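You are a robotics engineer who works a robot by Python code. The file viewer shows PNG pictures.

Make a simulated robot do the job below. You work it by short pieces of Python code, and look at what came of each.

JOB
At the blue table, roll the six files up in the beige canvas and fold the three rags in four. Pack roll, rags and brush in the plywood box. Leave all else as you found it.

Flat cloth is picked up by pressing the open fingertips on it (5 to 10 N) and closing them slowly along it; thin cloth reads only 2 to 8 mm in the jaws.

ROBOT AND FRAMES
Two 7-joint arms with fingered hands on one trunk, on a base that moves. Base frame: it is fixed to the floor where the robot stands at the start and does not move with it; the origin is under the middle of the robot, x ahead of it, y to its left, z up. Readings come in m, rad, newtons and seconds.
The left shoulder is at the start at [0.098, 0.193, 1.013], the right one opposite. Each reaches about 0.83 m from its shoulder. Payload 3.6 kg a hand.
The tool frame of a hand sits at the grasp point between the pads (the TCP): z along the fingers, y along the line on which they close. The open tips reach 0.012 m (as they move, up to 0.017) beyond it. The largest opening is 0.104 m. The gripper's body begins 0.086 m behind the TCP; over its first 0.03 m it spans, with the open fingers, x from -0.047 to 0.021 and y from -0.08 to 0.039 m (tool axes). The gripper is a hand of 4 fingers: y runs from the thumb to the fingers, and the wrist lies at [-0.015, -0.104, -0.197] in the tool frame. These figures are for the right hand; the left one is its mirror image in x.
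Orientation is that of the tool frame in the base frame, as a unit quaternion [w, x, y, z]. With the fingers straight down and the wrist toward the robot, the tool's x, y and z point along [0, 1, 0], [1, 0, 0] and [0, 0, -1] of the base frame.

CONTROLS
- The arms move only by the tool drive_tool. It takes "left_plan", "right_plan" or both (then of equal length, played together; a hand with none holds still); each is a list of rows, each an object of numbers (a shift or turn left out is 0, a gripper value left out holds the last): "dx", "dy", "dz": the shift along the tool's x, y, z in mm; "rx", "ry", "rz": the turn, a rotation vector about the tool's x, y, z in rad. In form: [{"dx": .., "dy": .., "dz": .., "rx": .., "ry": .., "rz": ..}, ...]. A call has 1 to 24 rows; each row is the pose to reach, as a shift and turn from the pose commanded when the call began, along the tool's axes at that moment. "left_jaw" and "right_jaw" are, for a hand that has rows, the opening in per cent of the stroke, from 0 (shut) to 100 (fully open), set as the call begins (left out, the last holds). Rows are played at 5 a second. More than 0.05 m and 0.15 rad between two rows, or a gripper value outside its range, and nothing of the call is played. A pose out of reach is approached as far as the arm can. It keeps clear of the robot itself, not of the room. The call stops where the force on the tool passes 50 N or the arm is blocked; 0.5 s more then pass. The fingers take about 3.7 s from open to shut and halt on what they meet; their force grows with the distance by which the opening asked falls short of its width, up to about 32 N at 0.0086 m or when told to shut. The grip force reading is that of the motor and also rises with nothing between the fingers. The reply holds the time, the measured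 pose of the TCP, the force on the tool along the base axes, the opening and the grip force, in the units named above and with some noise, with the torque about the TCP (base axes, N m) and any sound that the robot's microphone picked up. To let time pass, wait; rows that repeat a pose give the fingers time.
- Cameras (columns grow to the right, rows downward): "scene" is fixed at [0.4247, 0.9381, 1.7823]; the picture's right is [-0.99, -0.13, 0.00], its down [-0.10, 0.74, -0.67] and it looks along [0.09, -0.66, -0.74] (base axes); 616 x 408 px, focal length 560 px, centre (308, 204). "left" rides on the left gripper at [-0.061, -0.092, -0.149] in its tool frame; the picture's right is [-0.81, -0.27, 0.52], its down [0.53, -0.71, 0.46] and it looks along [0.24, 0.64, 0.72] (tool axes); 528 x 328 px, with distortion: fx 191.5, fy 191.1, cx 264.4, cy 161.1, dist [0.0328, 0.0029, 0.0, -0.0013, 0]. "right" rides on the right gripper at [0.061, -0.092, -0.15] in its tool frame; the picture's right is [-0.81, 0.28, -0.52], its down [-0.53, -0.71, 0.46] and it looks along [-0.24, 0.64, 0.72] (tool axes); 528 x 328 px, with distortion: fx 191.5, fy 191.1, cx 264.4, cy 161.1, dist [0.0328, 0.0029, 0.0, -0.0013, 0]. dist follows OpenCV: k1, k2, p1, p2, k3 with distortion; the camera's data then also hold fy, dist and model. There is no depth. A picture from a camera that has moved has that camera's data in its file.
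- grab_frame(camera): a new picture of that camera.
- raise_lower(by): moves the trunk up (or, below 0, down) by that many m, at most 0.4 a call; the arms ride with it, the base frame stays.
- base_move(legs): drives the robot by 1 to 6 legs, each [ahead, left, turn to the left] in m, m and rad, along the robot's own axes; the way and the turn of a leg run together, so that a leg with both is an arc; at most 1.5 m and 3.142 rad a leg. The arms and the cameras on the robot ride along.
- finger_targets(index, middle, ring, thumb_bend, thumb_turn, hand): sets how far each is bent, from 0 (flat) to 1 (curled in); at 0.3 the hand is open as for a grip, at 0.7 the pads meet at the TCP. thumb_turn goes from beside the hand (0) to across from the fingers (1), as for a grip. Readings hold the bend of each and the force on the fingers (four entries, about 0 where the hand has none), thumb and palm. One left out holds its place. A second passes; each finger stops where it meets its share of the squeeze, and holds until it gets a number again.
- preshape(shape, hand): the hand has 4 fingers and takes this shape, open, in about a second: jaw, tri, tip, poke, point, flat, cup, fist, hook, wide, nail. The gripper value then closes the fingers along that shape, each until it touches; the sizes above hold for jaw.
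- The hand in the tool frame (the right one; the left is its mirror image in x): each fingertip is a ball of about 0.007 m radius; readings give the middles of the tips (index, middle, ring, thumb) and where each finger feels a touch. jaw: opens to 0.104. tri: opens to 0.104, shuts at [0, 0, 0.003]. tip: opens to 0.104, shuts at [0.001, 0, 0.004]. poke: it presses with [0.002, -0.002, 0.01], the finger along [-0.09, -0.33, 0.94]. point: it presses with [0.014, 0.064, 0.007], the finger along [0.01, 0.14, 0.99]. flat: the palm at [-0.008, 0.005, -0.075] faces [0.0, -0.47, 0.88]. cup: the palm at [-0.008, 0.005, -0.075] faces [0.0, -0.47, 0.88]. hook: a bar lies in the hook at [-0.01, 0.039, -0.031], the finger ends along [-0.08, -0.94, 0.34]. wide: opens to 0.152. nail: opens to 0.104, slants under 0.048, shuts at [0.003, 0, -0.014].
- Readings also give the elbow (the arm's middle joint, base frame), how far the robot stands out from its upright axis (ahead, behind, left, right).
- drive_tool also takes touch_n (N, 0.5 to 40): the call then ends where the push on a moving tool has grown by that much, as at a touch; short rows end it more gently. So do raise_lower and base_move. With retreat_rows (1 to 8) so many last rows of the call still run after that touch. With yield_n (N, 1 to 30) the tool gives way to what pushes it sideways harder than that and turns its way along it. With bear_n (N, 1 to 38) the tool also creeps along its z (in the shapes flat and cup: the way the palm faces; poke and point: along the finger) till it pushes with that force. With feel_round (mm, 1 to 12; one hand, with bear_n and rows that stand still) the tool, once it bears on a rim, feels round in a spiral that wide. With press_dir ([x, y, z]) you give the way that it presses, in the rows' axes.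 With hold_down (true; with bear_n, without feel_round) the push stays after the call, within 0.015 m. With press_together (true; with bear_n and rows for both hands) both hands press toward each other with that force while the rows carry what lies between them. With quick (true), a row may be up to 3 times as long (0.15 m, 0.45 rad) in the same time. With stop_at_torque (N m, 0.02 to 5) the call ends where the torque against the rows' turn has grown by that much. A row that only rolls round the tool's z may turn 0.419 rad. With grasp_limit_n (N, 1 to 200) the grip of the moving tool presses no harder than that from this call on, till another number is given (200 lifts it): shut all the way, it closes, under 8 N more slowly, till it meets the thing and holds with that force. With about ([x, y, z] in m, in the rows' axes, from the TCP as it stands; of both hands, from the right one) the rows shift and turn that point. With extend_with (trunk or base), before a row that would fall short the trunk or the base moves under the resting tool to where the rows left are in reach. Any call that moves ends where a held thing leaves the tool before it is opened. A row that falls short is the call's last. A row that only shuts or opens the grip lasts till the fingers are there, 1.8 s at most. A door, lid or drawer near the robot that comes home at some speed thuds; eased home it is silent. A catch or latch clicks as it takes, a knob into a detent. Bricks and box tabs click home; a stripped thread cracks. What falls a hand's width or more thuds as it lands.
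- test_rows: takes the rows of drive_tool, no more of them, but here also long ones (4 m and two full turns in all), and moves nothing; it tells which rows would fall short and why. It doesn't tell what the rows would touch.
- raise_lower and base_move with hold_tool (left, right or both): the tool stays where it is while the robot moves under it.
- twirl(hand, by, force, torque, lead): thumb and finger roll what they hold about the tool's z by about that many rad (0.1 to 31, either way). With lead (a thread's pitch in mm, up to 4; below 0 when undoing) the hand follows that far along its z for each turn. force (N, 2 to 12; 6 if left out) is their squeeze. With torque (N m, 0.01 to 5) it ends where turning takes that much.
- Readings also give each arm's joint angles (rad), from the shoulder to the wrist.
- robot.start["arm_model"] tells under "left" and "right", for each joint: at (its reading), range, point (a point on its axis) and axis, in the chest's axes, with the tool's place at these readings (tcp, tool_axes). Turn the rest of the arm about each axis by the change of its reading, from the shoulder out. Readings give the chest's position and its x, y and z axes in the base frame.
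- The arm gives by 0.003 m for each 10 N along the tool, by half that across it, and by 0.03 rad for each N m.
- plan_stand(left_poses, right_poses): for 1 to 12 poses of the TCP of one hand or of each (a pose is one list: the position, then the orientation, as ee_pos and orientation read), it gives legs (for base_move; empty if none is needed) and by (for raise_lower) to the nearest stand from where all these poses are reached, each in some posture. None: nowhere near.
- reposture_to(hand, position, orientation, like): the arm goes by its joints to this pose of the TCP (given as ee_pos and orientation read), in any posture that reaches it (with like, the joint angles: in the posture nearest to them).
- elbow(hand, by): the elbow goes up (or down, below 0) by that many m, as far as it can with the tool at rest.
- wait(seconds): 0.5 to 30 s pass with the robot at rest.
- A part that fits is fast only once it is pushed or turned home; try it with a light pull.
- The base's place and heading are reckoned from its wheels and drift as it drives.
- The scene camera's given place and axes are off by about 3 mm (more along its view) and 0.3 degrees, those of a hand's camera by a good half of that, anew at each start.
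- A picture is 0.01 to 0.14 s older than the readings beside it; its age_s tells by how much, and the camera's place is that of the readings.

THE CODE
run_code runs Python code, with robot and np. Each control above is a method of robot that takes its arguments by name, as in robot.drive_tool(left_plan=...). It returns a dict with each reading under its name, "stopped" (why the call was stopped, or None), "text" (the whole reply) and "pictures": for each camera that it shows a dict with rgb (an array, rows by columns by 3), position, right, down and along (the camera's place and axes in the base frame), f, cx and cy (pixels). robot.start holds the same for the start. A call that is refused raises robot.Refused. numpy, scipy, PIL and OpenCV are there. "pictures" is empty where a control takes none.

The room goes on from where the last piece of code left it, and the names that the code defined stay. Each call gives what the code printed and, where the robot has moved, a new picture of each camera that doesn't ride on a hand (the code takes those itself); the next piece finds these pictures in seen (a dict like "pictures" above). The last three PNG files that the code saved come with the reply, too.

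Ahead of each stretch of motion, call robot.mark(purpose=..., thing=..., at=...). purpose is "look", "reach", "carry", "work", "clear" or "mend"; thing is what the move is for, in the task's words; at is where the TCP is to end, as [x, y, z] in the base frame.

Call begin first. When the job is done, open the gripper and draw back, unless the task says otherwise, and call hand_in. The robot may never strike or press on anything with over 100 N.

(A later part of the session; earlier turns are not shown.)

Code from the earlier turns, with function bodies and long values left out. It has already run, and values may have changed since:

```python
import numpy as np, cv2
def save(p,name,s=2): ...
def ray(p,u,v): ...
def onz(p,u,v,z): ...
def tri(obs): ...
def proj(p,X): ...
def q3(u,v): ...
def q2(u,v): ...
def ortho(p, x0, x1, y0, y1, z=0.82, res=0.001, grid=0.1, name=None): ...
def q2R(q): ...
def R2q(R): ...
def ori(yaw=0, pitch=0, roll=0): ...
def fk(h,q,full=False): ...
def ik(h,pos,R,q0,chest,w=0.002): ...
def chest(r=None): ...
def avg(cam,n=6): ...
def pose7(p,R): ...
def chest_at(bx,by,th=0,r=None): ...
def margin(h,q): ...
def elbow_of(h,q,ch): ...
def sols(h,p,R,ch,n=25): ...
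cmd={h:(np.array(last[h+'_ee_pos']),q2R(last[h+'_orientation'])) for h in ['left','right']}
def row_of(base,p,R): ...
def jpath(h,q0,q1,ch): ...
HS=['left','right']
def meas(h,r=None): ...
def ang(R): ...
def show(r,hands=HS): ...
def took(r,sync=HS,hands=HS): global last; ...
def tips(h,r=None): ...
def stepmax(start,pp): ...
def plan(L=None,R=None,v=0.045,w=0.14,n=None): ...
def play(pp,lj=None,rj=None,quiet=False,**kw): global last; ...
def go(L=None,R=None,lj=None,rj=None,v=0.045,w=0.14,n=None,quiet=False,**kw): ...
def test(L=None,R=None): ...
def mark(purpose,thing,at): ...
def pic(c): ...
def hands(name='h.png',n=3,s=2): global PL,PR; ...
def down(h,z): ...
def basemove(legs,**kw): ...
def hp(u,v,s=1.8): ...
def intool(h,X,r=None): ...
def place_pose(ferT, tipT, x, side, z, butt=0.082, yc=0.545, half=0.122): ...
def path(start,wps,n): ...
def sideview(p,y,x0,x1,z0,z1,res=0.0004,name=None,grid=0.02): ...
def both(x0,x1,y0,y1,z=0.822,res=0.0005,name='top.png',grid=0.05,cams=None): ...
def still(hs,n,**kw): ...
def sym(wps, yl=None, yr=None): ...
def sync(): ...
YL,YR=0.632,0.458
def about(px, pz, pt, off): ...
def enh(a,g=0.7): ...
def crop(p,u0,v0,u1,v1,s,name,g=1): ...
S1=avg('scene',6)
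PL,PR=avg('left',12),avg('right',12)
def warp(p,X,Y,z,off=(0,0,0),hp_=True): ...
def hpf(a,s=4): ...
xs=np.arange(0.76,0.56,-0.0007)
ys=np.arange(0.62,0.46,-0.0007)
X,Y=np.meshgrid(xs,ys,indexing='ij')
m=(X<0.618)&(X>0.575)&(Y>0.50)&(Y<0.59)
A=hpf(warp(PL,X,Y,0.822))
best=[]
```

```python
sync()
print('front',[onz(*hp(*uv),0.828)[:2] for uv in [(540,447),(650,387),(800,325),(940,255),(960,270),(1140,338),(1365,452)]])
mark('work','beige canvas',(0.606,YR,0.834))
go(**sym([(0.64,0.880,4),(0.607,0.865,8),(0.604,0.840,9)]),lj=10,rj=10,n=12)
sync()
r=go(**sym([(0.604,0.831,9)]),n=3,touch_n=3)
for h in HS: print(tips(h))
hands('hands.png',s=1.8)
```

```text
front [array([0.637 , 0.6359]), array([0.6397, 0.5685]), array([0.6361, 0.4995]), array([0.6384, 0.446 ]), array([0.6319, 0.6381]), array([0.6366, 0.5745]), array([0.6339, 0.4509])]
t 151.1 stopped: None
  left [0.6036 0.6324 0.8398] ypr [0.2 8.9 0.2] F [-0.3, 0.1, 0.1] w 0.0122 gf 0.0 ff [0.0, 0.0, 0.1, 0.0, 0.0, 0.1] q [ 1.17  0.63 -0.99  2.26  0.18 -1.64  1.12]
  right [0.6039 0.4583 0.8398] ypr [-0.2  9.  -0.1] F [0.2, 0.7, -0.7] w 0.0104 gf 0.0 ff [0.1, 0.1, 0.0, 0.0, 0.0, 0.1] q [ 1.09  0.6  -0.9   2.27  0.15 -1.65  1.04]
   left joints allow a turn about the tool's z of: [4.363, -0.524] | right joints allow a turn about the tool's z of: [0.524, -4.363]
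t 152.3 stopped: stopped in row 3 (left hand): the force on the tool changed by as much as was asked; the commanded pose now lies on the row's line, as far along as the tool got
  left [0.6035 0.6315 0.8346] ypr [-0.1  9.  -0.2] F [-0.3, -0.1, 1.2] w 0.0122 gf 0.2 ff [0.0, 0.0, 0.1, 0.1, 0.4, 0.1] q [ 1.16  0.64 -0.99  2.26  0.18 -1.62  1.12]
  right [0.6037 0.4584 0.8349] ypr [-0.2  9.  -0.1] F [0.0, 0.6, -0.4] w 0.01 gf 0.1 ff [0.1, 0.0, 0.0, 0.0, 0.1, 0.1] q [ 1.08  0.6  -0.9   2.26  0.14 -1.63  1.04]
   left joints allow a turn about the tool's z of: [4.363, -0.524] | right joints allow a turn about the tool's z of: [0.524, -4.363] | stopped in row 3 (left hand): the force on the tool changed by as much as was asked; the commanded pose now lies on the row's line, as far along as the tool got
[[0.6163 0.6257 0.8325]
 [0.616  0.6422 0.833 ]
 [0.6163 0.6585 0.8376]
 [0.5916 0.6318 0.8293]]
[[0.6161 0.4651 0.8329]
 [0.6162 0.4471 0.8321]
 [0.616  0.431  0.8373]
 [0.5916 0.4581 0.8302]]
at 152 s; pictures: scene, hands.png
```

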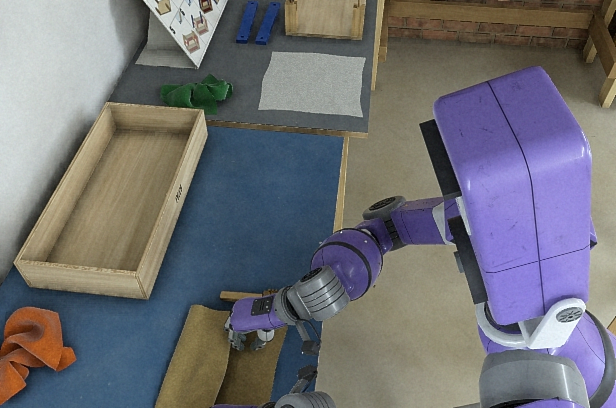

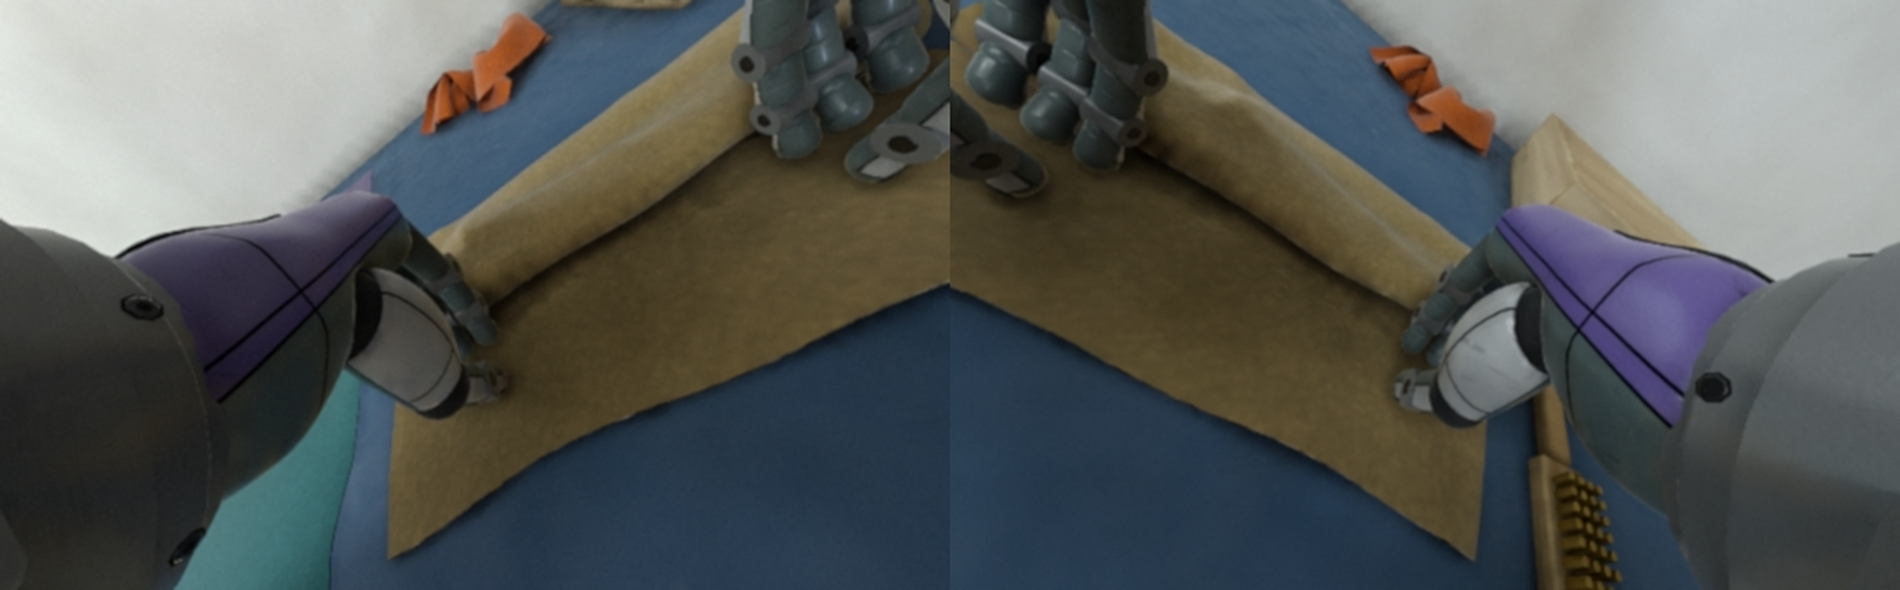

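```python
still(HS,3,bear_n=5,quiet=True)
def rel(dx,dz,pt):
    return dict(L=[(cmd['left'][0]+[dx,0,dz],ori(0,pt))],R=[(cmd['right'][0]+[dx,0,dz],ori(0,pt))])
go(**rel(0.026,0.0005,4),lj=60,rj=60,n=8,bear_n=5)
for h in HS: print(tips(h))
hands('hands.png',s=1.8)
S1=avg('scene',6);ortho(S1,0.42,0.85,0.3,0.65,z=0.835,res=0.0005,grid=0.025,name='top.png')
```

```text
t 155.4 stopped: None
  left [0.63   0.6315 0.8349] ypr [ 0.2  4.  -0.1] F [-0.6, -0.5, 2.0] w 0.0422 gf 1.2 ff [0.1, 0.1, 0.0, 0.0, 0.0, 0.1] q [ 1.23  0.58 -0.94  2.12  0.31 -1.62  1.05]
  right [0.6296 0.4586 0.8349] ypr [ 0.2  4.  -0.2] F [-0.5, 0.6, 2.5] w 0.0411 gf 1.6 ff [0.0, 0.0, 0.0, 0.1, 0.0, 0.0] q [ 1.16  0.55 -0.86  2.13  0.27 -1.64  0.96]
   left joints allow a turn about the tool's z of: [4.014, -0.524] | right joints allow a turn about the tool's z of: [0.524, -4.014]
[[0.6545 0.6259 0.8333]
 [0.6587 0.6426 0.8338]
 [0.6514 0.6584 0.8355]
 [0.5995 0.6318 0.8302]]
[[0.6547 0.4651 0.8327]
 [0.6539 0.4478 0.8327]
 [0.6511 0.4305 0.8369]
 [0.5974 0.4584 0.8295]]
at 155 s; pictures: scene, hands.png, top.png
```

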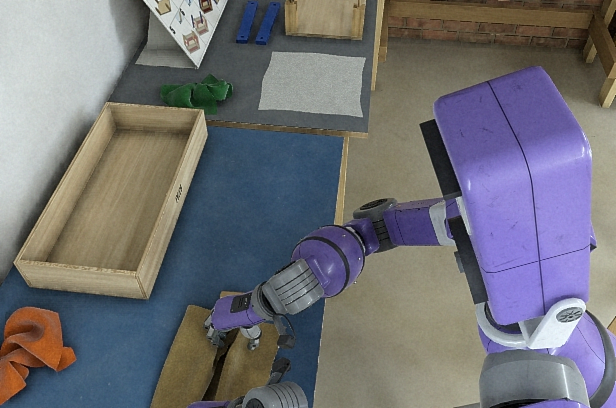

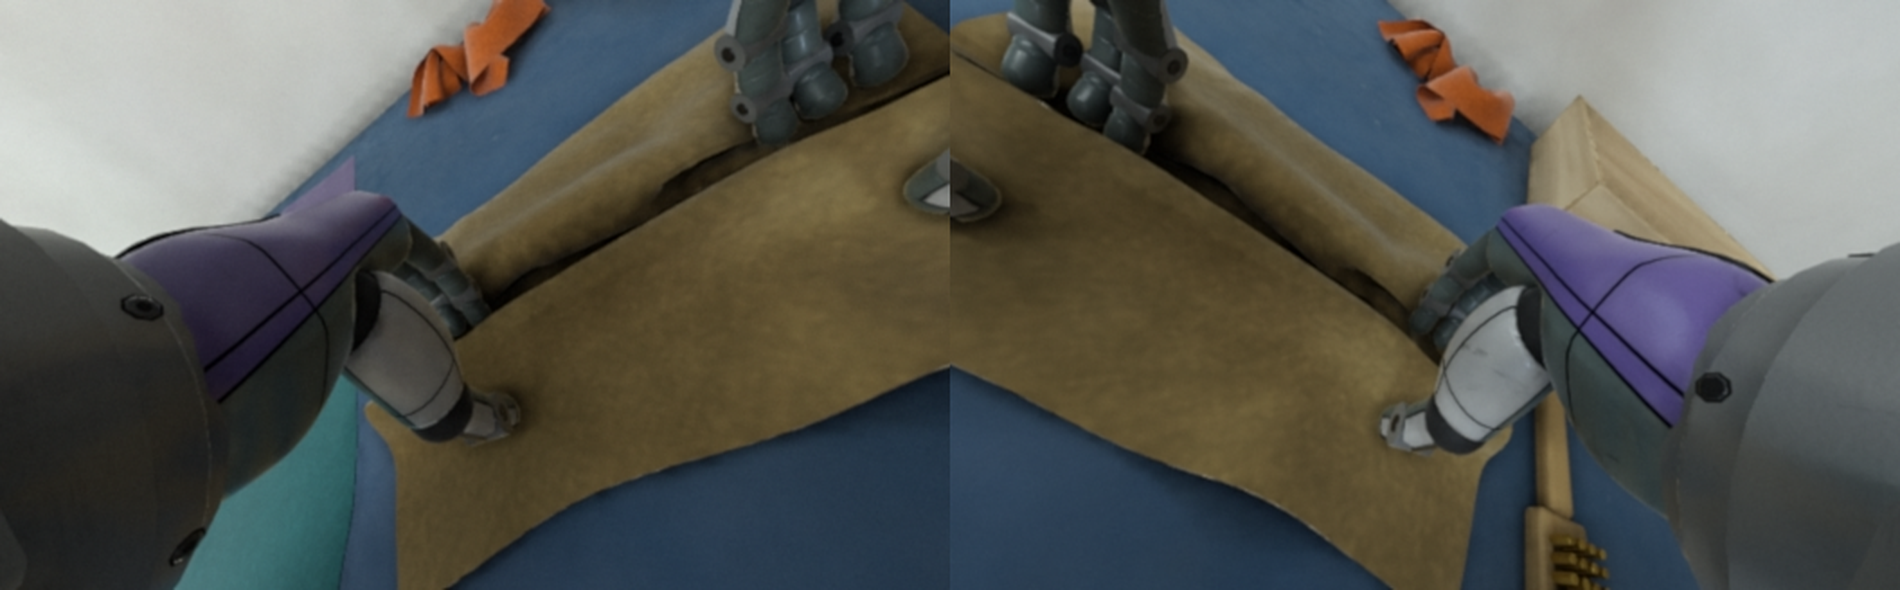

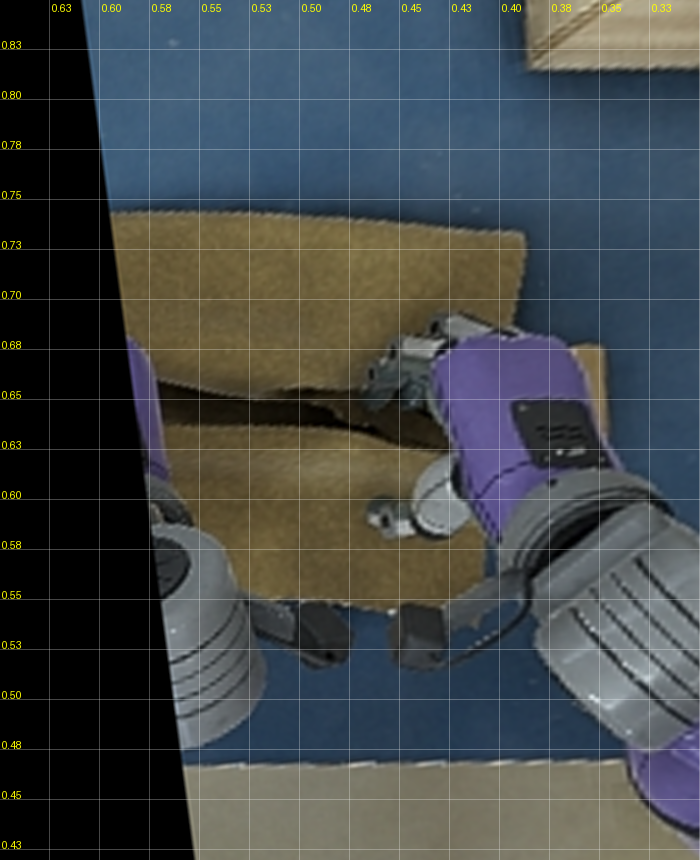

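```python
r=robot.grab_frame(camera='left');print(r.keys());print(r['text'][:1500])
crop(PL,170,0,528,328,4,'cl.png',0.6);crop(PR,0,0,358,328,4,'cr.png',0.6)
```

```text
dict_keys(['stopped', 'text', 'taken', 'pictures'])
taken
at 155 s; pictures: cl.png, cr.png
```

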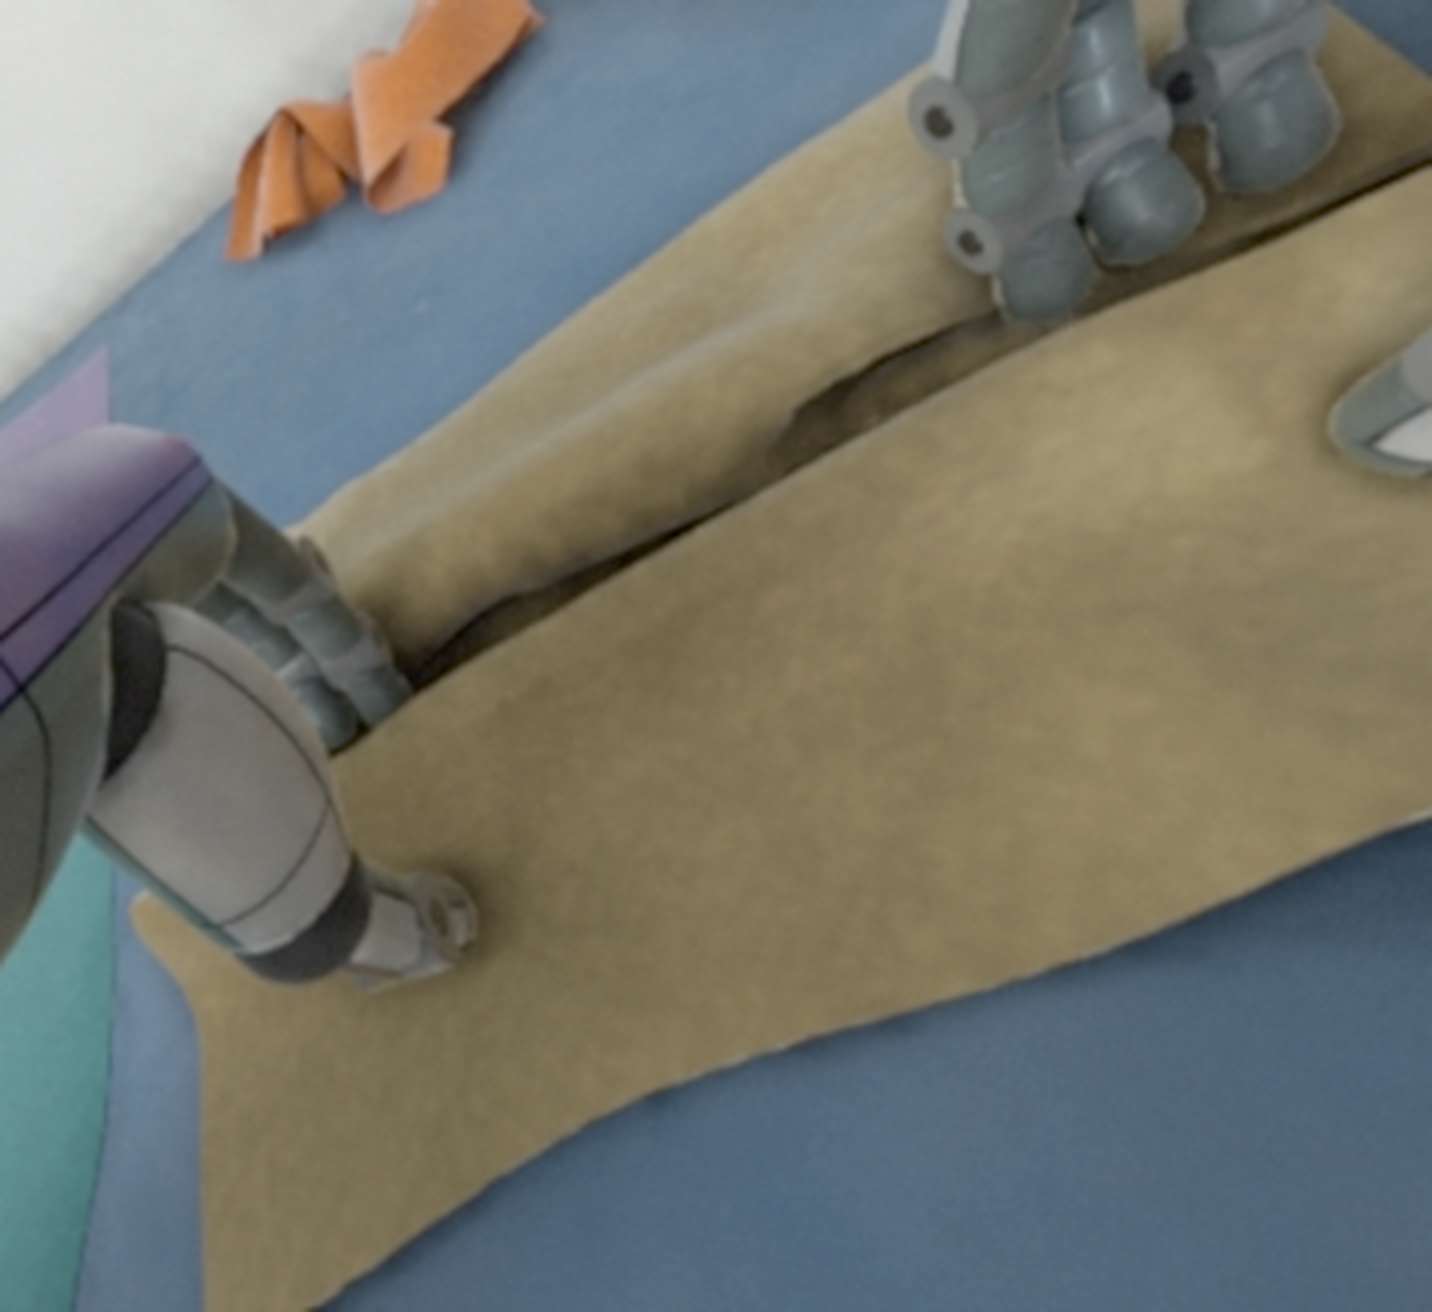

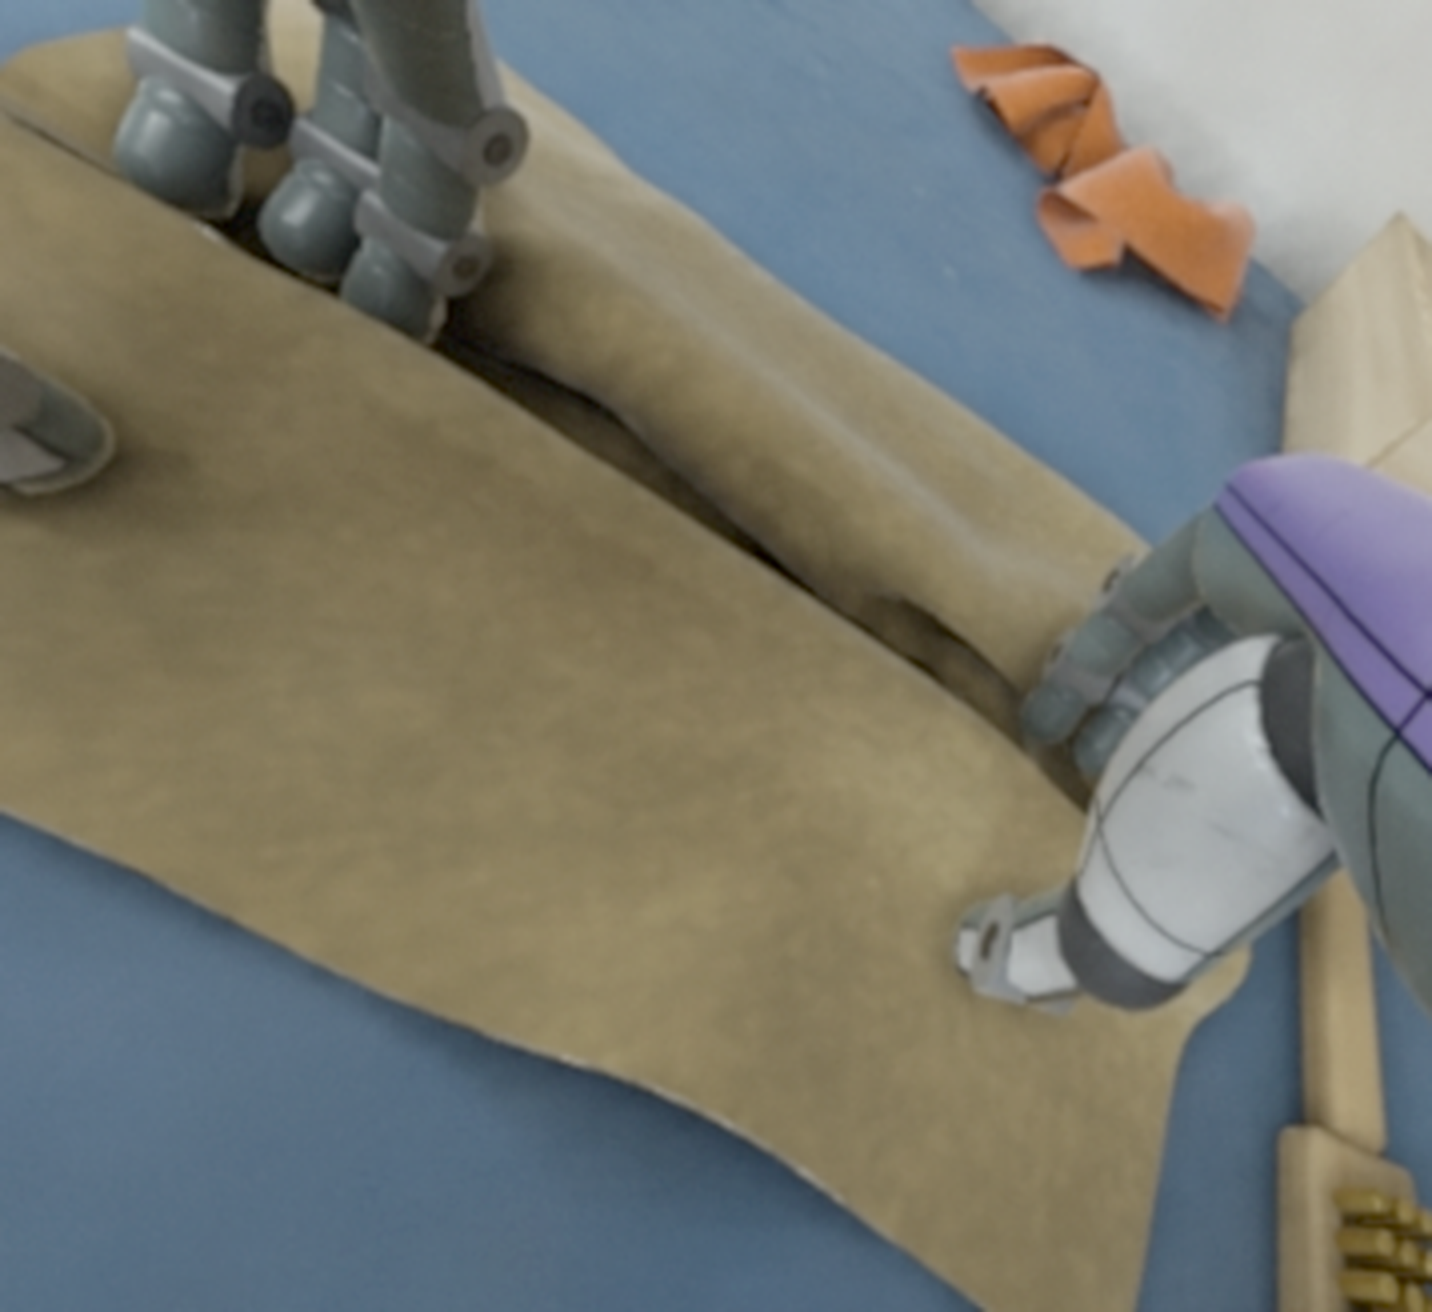

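```python
still(HS,9,lj=85,rj=85,bear_n=5,grasp_limit_n=30)
for h in HS: print(tips(h))
hands('hands.png',s=1.8)
S1=avg('scene',6);ortho(S1,0.42,0.85,0.3,0.65,z=0.835,res=0.0005,grid=0.025,name='top.png')
```

```text
t 158.1 stopped: None
  left [0.6305 0.6316 0.8352] ypr [ 0.2  3.6 -0.1] F [0.6, -0.5, 5.6] w 0.0677 gf 0.7 ff [0.1, 0.0, 0.1, 0.0, 0.0, 0.0] q [ 1.23  0.58 -0.94  2.12  0.32 -1.62  1.04]
  right [0.6304 0.4585 0.8344] ypr [ 0.1  3.6 -0.2] F [-0.1, 0.6, 4.4] w 0.081 gf 1.0 ff [0.1, 0.0, 0.0, 0.1, 0.0, 0.1] q [ 1.16  0.55 -0.85  2.12  0.28 -1.64  0.96]
   left joints allow a turn about the tool's z of: [4.014, -0.524] | right joints allow a turn about the tool's z of: [0.524, -4.014]
[[0.6696 0.6251 0.8328]
 [0.6724 0.6426 0.8341]
 [0.665  0.6584 0.8371]
 [0.5922 0.6318 0.8297]]
[[0.6759 0.4646 0.8338]
 [0.6801 0.4477 0.8342]
 [0.6739 0.4316 0.8363]
 [0.5824 0.4582 0.828 ]]
at 158 s; pictures: scene, hands.png, top.png
```

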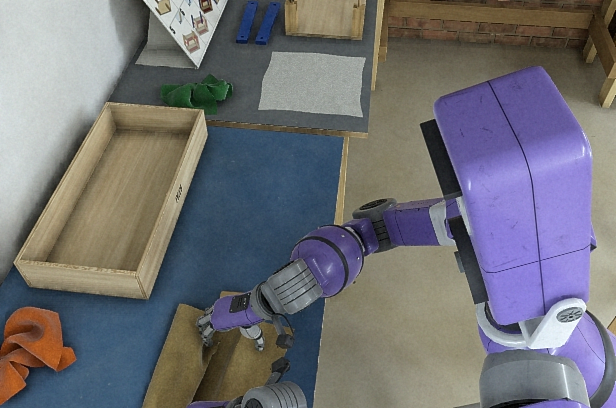

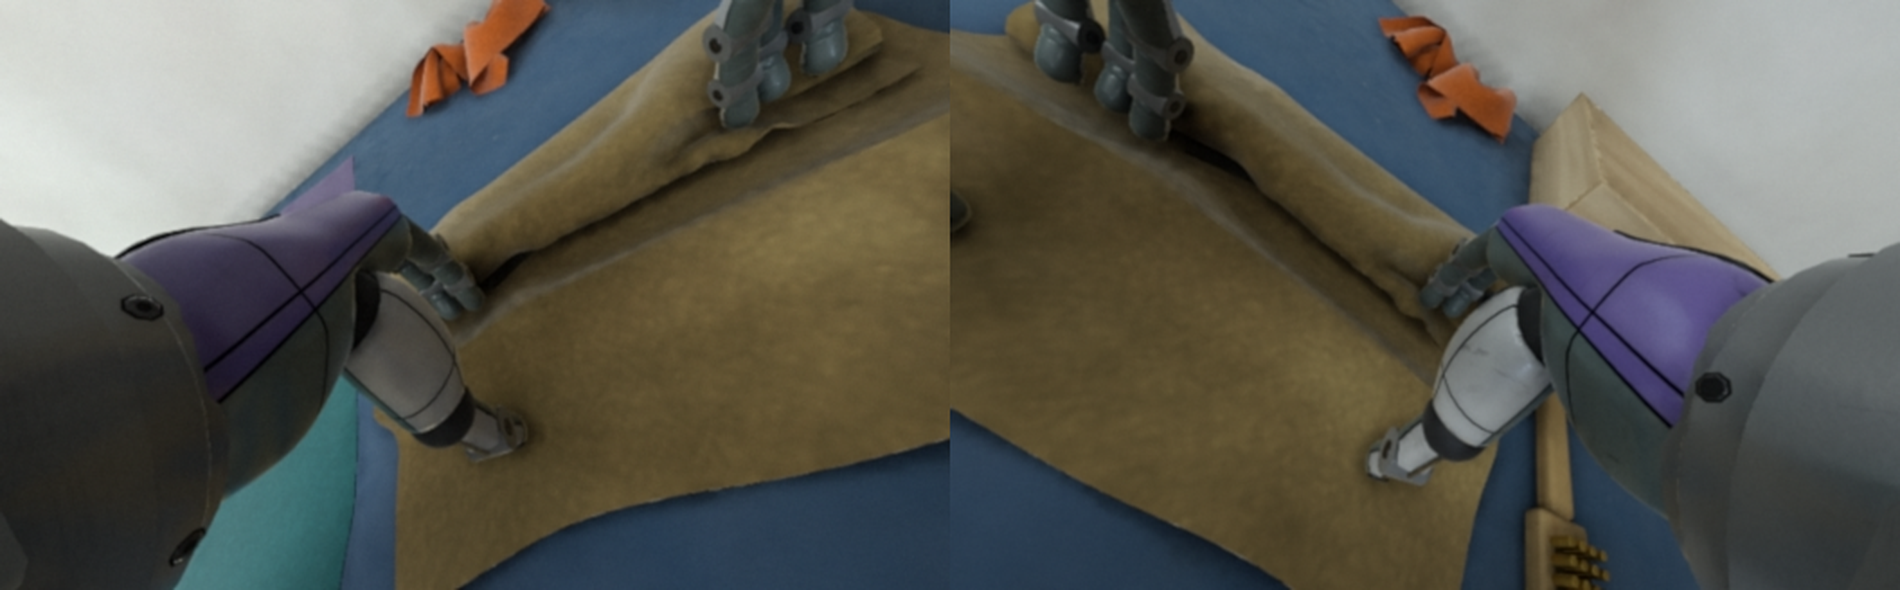

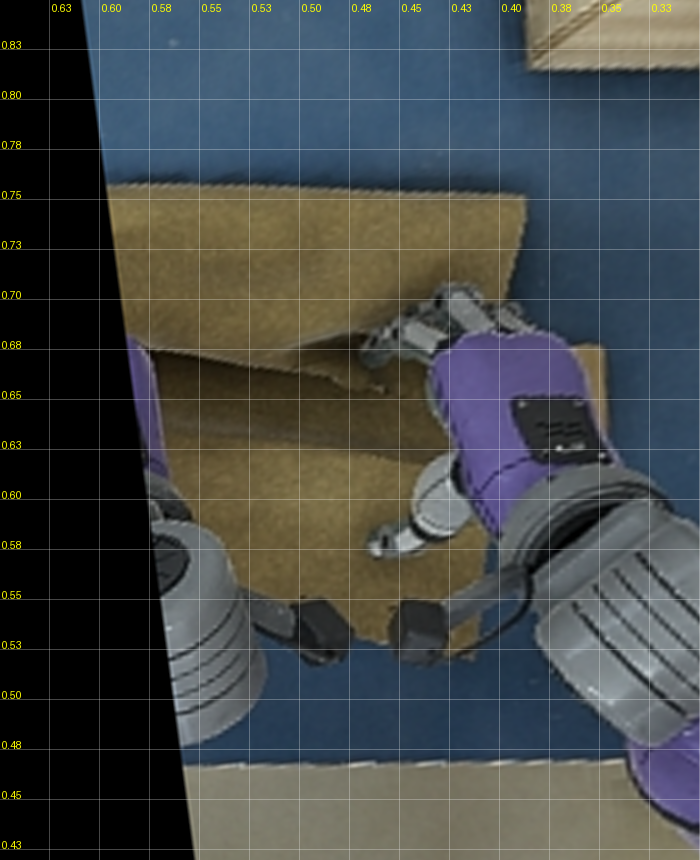

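```python
sync()
mark('reach','beige canvas',(0.565,YR,0.834))
go(**sym([(0.622,0.85,3),(0.59,0.868,0),(0.566,0.862,0)]),lj=33,rj=33,n=8)
PL,PR=avg('left',8),avg('right',8)
crop(PL,170,0,528,328,4,'cl.png',0.6);crop(PR,0,0,358,328,4,'cr.png',0.6)
S1=avg('scene',8);crop(S1,110,280,330,408,6,'crop.png',0.8)
```

```text
t 159.0 stopped: stopped in row 3 (left hand): the held thing left the tool; the commanded pose is now the measured one
  left [0.6181 0.6326 0.852 ] ypr [-0.1  3.2 -0.1] F [0.2, -0.1, 0.7] w 0.0366 gf 0.0 ff [0.0, 0.0, 0.0, 0.0, 0.1, 0.1] q [ 1.24  0.59 -0.92  2.18  0.35 -1.69  1.04]
  right [0.6183 0.4581 0.8504] ypr [ 0.1  3.  -0.2] F [0.2, 0.5, -0.6] w 0.0377 gf 0.1 ff [0.1, 0.1, 0.1, 0.0, 0.0, 0.0] q [ 1.17  0.55 -0.84  2.18  0.31 -1.71  0.96]
   left joints allow a turn about the tool's z of: [4.189, -0.524] | right joints allow a turn about the tool's z of: [0.349, -4.189] | stopped in row 3 (left hand): the held thing left the tool; the commanded pose is now the measured one
at 159 s; pictures: scene, cl.png, cr.png, crop.png
```

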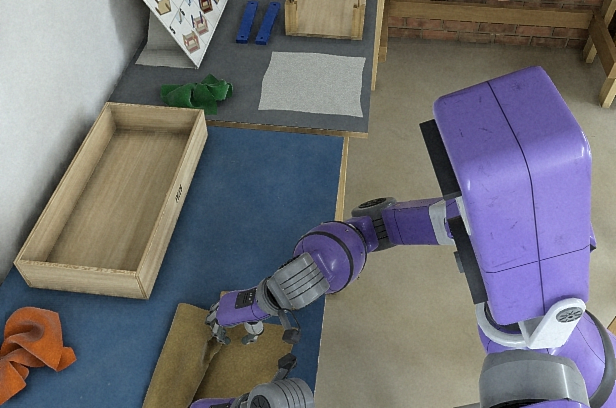

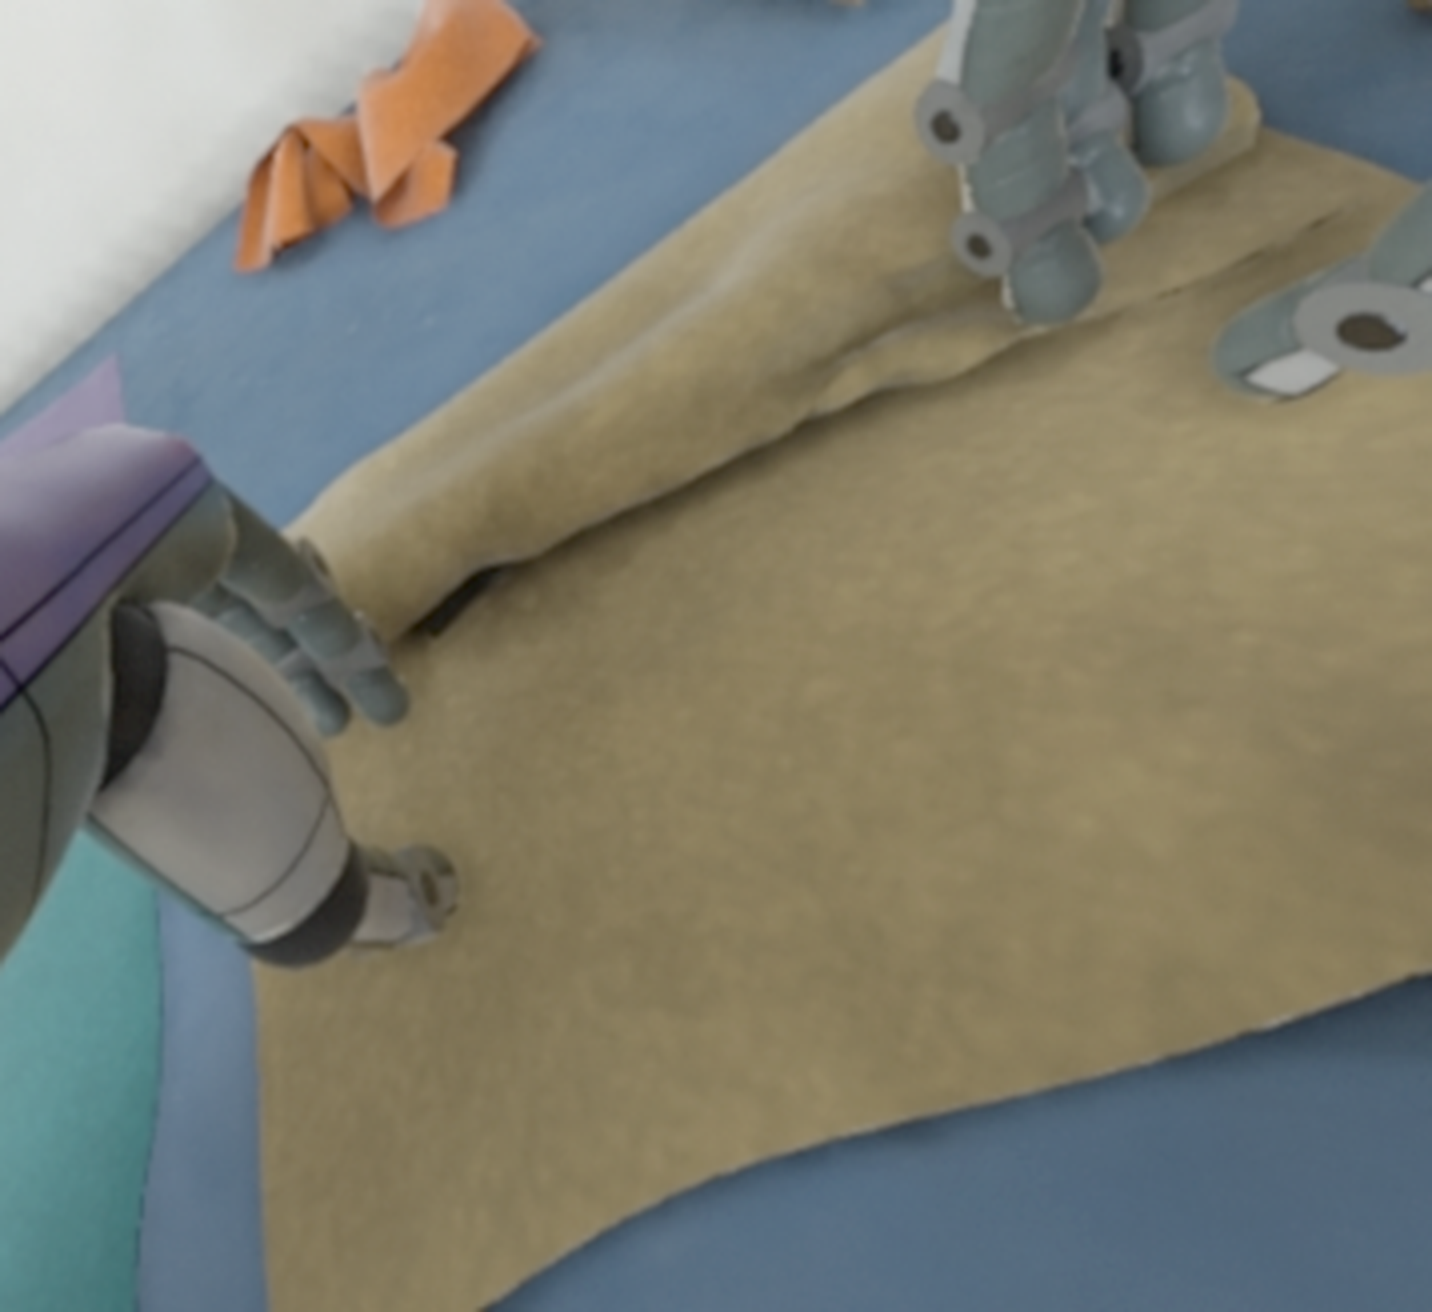

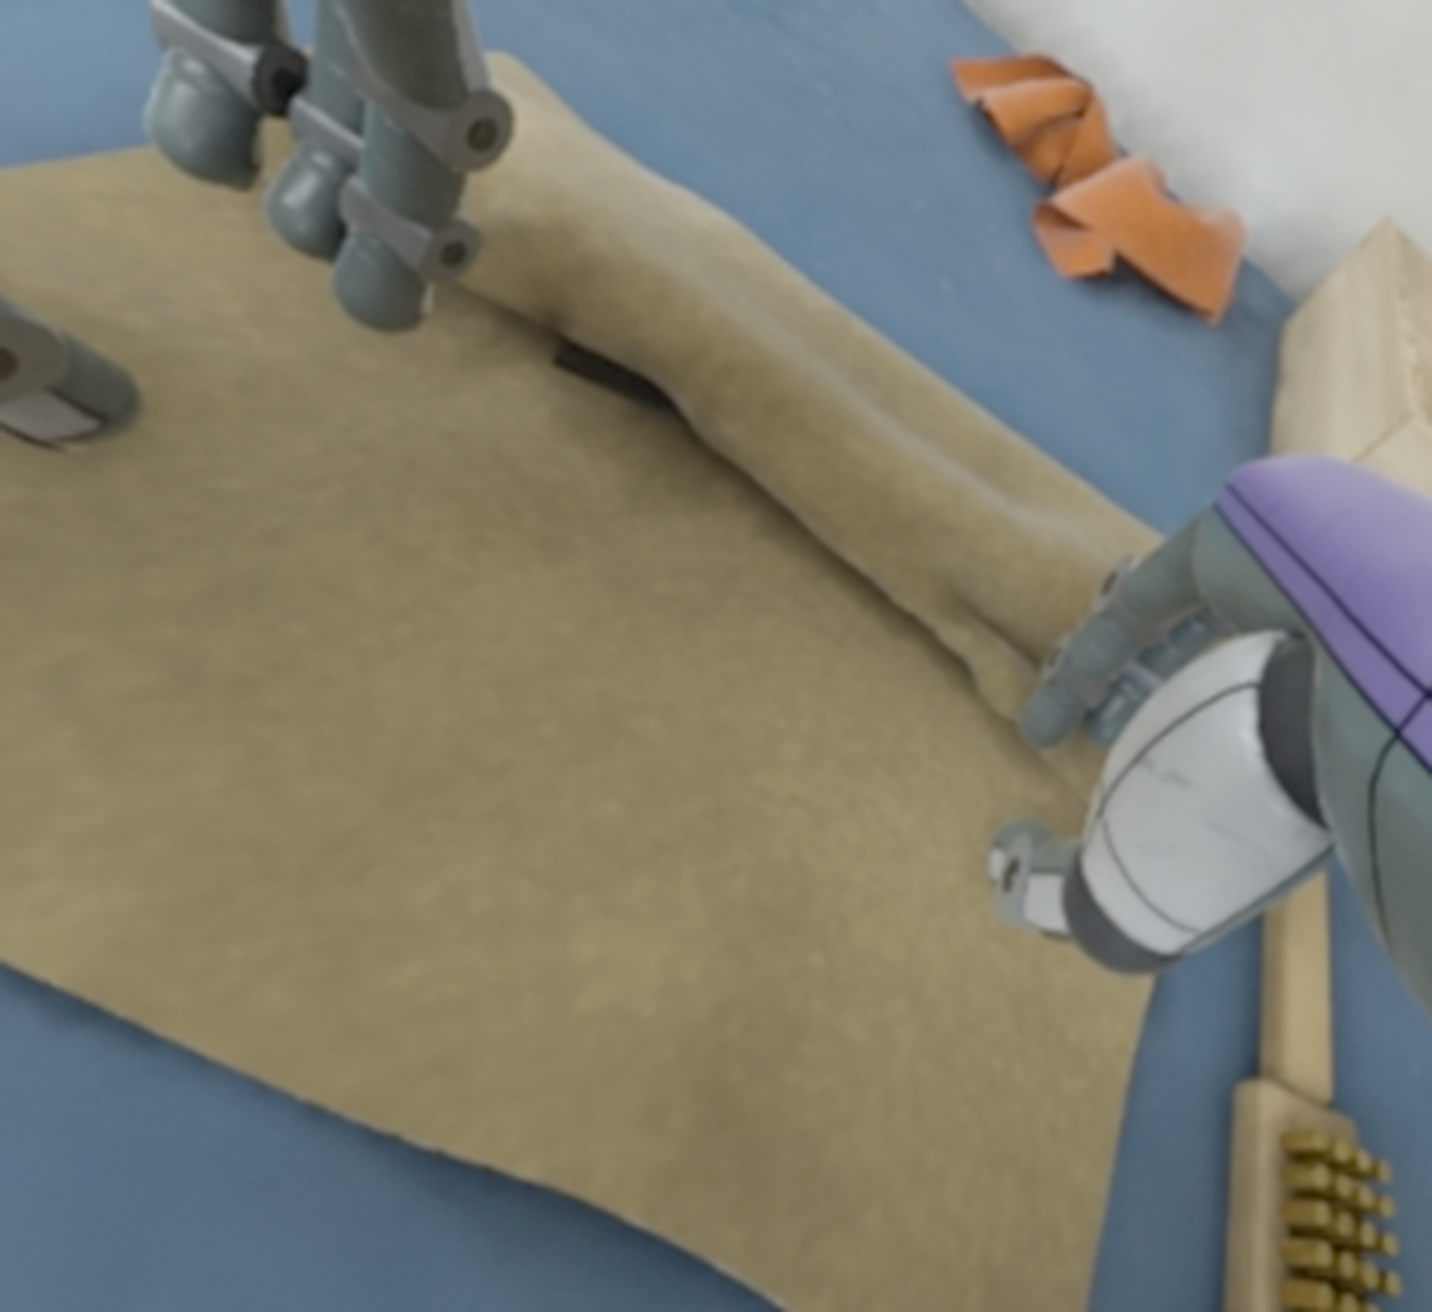

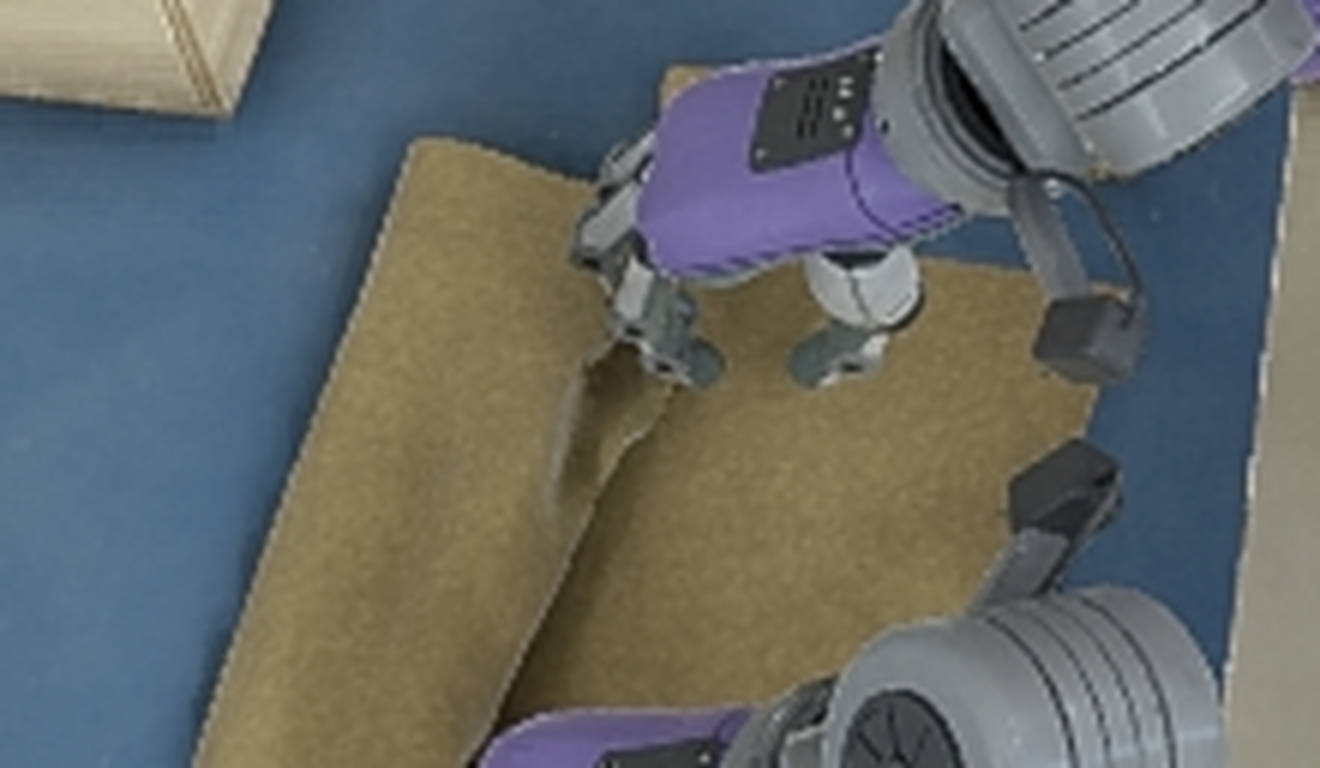

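```python
sync()
def cp_(side,u,v,s=4):
    return (PL,(u+.5)/s-.5+170,(v+.5)/s-.5) if side=='L' else (PR,(u+.5)/s-.5,(v+.5)/s-.5)
print([onz(*cp_('L',*uv),0.823)[:2] for uv in [(490,1305),(600,1235),(720,1175),(1000,1100),(1420,978)]])
print([onz(*cp_('R',*uv),0.823)[:2] for uv in [(10,965),(300,1100),(560,1190),(780,1305)]])
print('front',[onz(*cp_('L',*uv),0.826)[:2] for uv in [(430,635),(620,520),(820,415),(1100,315)]])
```

```text
[array([0.529 , 0.6557]), array([0.5323, 0.6306]), array([0.5338, 0.6058]), array([0.5302, 0.5604]), array([0.5281, 0.5079])]
[array([0.529 , 0.5824]), array([0.5249, 0.5442]), array([0.5248, 0.5061]), array([0.5208, 0.4652])]
front [array([0.6791, 0.614 ]), array([0.6763, 0.5493]), array([0.6692, 0.495 ]), array([0.6497, 0.4444])]
at 159 s; pictures: none, as the robot has not moved
```

```python
def pinch(hs,n=8,f=7,lim=28):
    still(hs,3,bear_n=f,quiet=True)
    kw={('lj' if h=='left' else 'rj'):0 for h in hs}
    r=still(hs,n,bear_n=f,grasp_limit_n=lim,**kw);return r
mark('reach','beige canvas',(0.553,YR,0.834))
go(L=[((0.58,YL,0.853),ori(0)),((0.561,YL,0.8342),ori(0))],R=[((0.575,YR,0.852),ori(0)),((0.553,YR,0.8342),ori(0))],lj=33,rj=33,n=6,quiet=True)
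pinch(HS,n=6)
hands('hands.png',s=1.8)
```

```text
t 164.8 stopped: None
  left [0.5615 0.6321 0.8332] ypr [-0.2  0.2 -0.2] F [-0.8, 0.0, 9.8] w 0.0 gf 28.4 ff [0.0, 0.1, 0.0, 0.0, 0.1, 0.0] q [ 1.14  0.62 -0.94  2.33  0.32 -1.77  1.11]
  right [0.5531 0.4589 0.8329] ypr [0.2 0.2 0.1] F [0.4, 2.5, 6.6] w 0.0 gf 27.9 ff [0.1, 0.0, 0.1, 0.0, 0.1, 0.1] q [ 1.05  0.58 -0.86  2.36  0.26 -1.8   1.03]
   left joints allow a turn about the tool's z of: [4.363, -0.349] | right joints allow a turn about the tool's z of: [0.349, -4.363]
at 165 s; pictures: scene, hands.png
```

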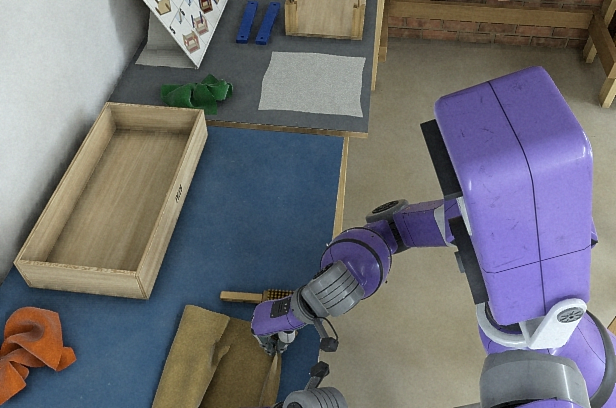

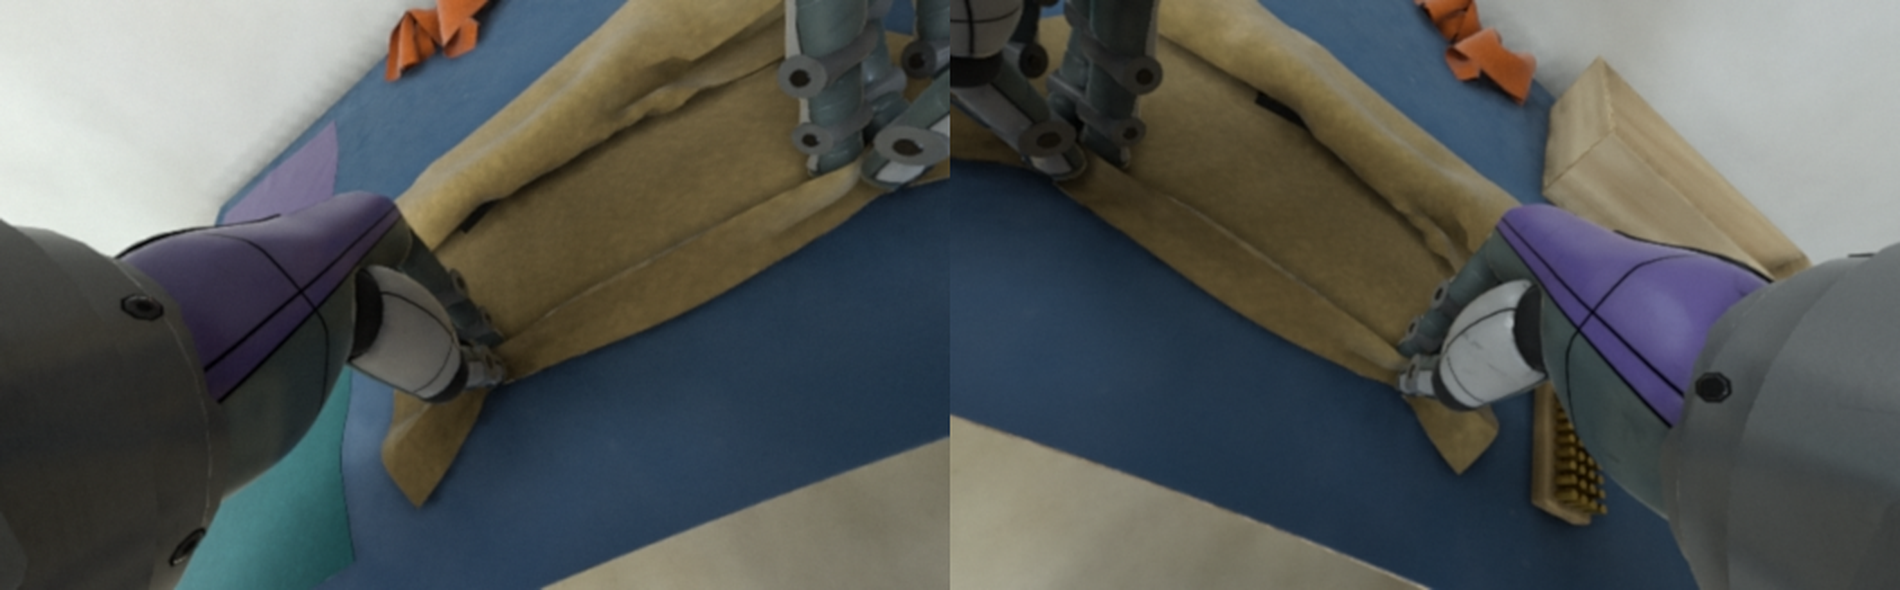

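```python
sync()
YL2,YR2=0.631,0.460
mark('work','beige canvas',(0.755,YR2,0.85))
W=sym([(0.565,0.862,0),(0.60,0.910,-4),(0.66,0.935,-10),(0.71,0.92,-16)],yl=YL2,yr=YR2)
test(**sym([(0.565,0.862,0),(0.60,0.910,-4),(0.66,0.935,-10),(0.71,0.92,-16),(0.757,0.845,-25)],yl=YL2,yr=YR2))
go(**W,v=0.02)
hands('hands.png',s=1.8)
S1=avg('scene',8);crop(S1,110,280,330,408,6,'crop.png',0.8)
```

```text
every row is in reach
t 167.8 stopped: None
  left [0.7098 0.6307 0.9161] ypr [  0.  -16.1   0.3] F [0.0, -0.8, 0.8] w 0.0 gf 27.8 ff [0.0, 0.0, 0.0, 0.1, 0.0, 0.0] q [ 1.72  0.42 -0.98  1.53  0.88 -1.72  0.84]
  right [0.7103 0.4588 0.9161] ypr [ -0.1 -16.1  -0.2] F [-0.2, 1.2, -0.4] w 0.0 gf 27.9 ff [0.0, 0.0, 0.0, 0.0, 0.0, 0.0] q [ 1.71  0.42 -0.96  1.53  0.87 -1.73  0.83]
   left joints allow a turn about the tool's z of: [1.745, -1.396] | right joints allow a turn about the tool's z of: [1.396, -1.745]
at 168 s; pictures: scene, hands.png, crop.png
```

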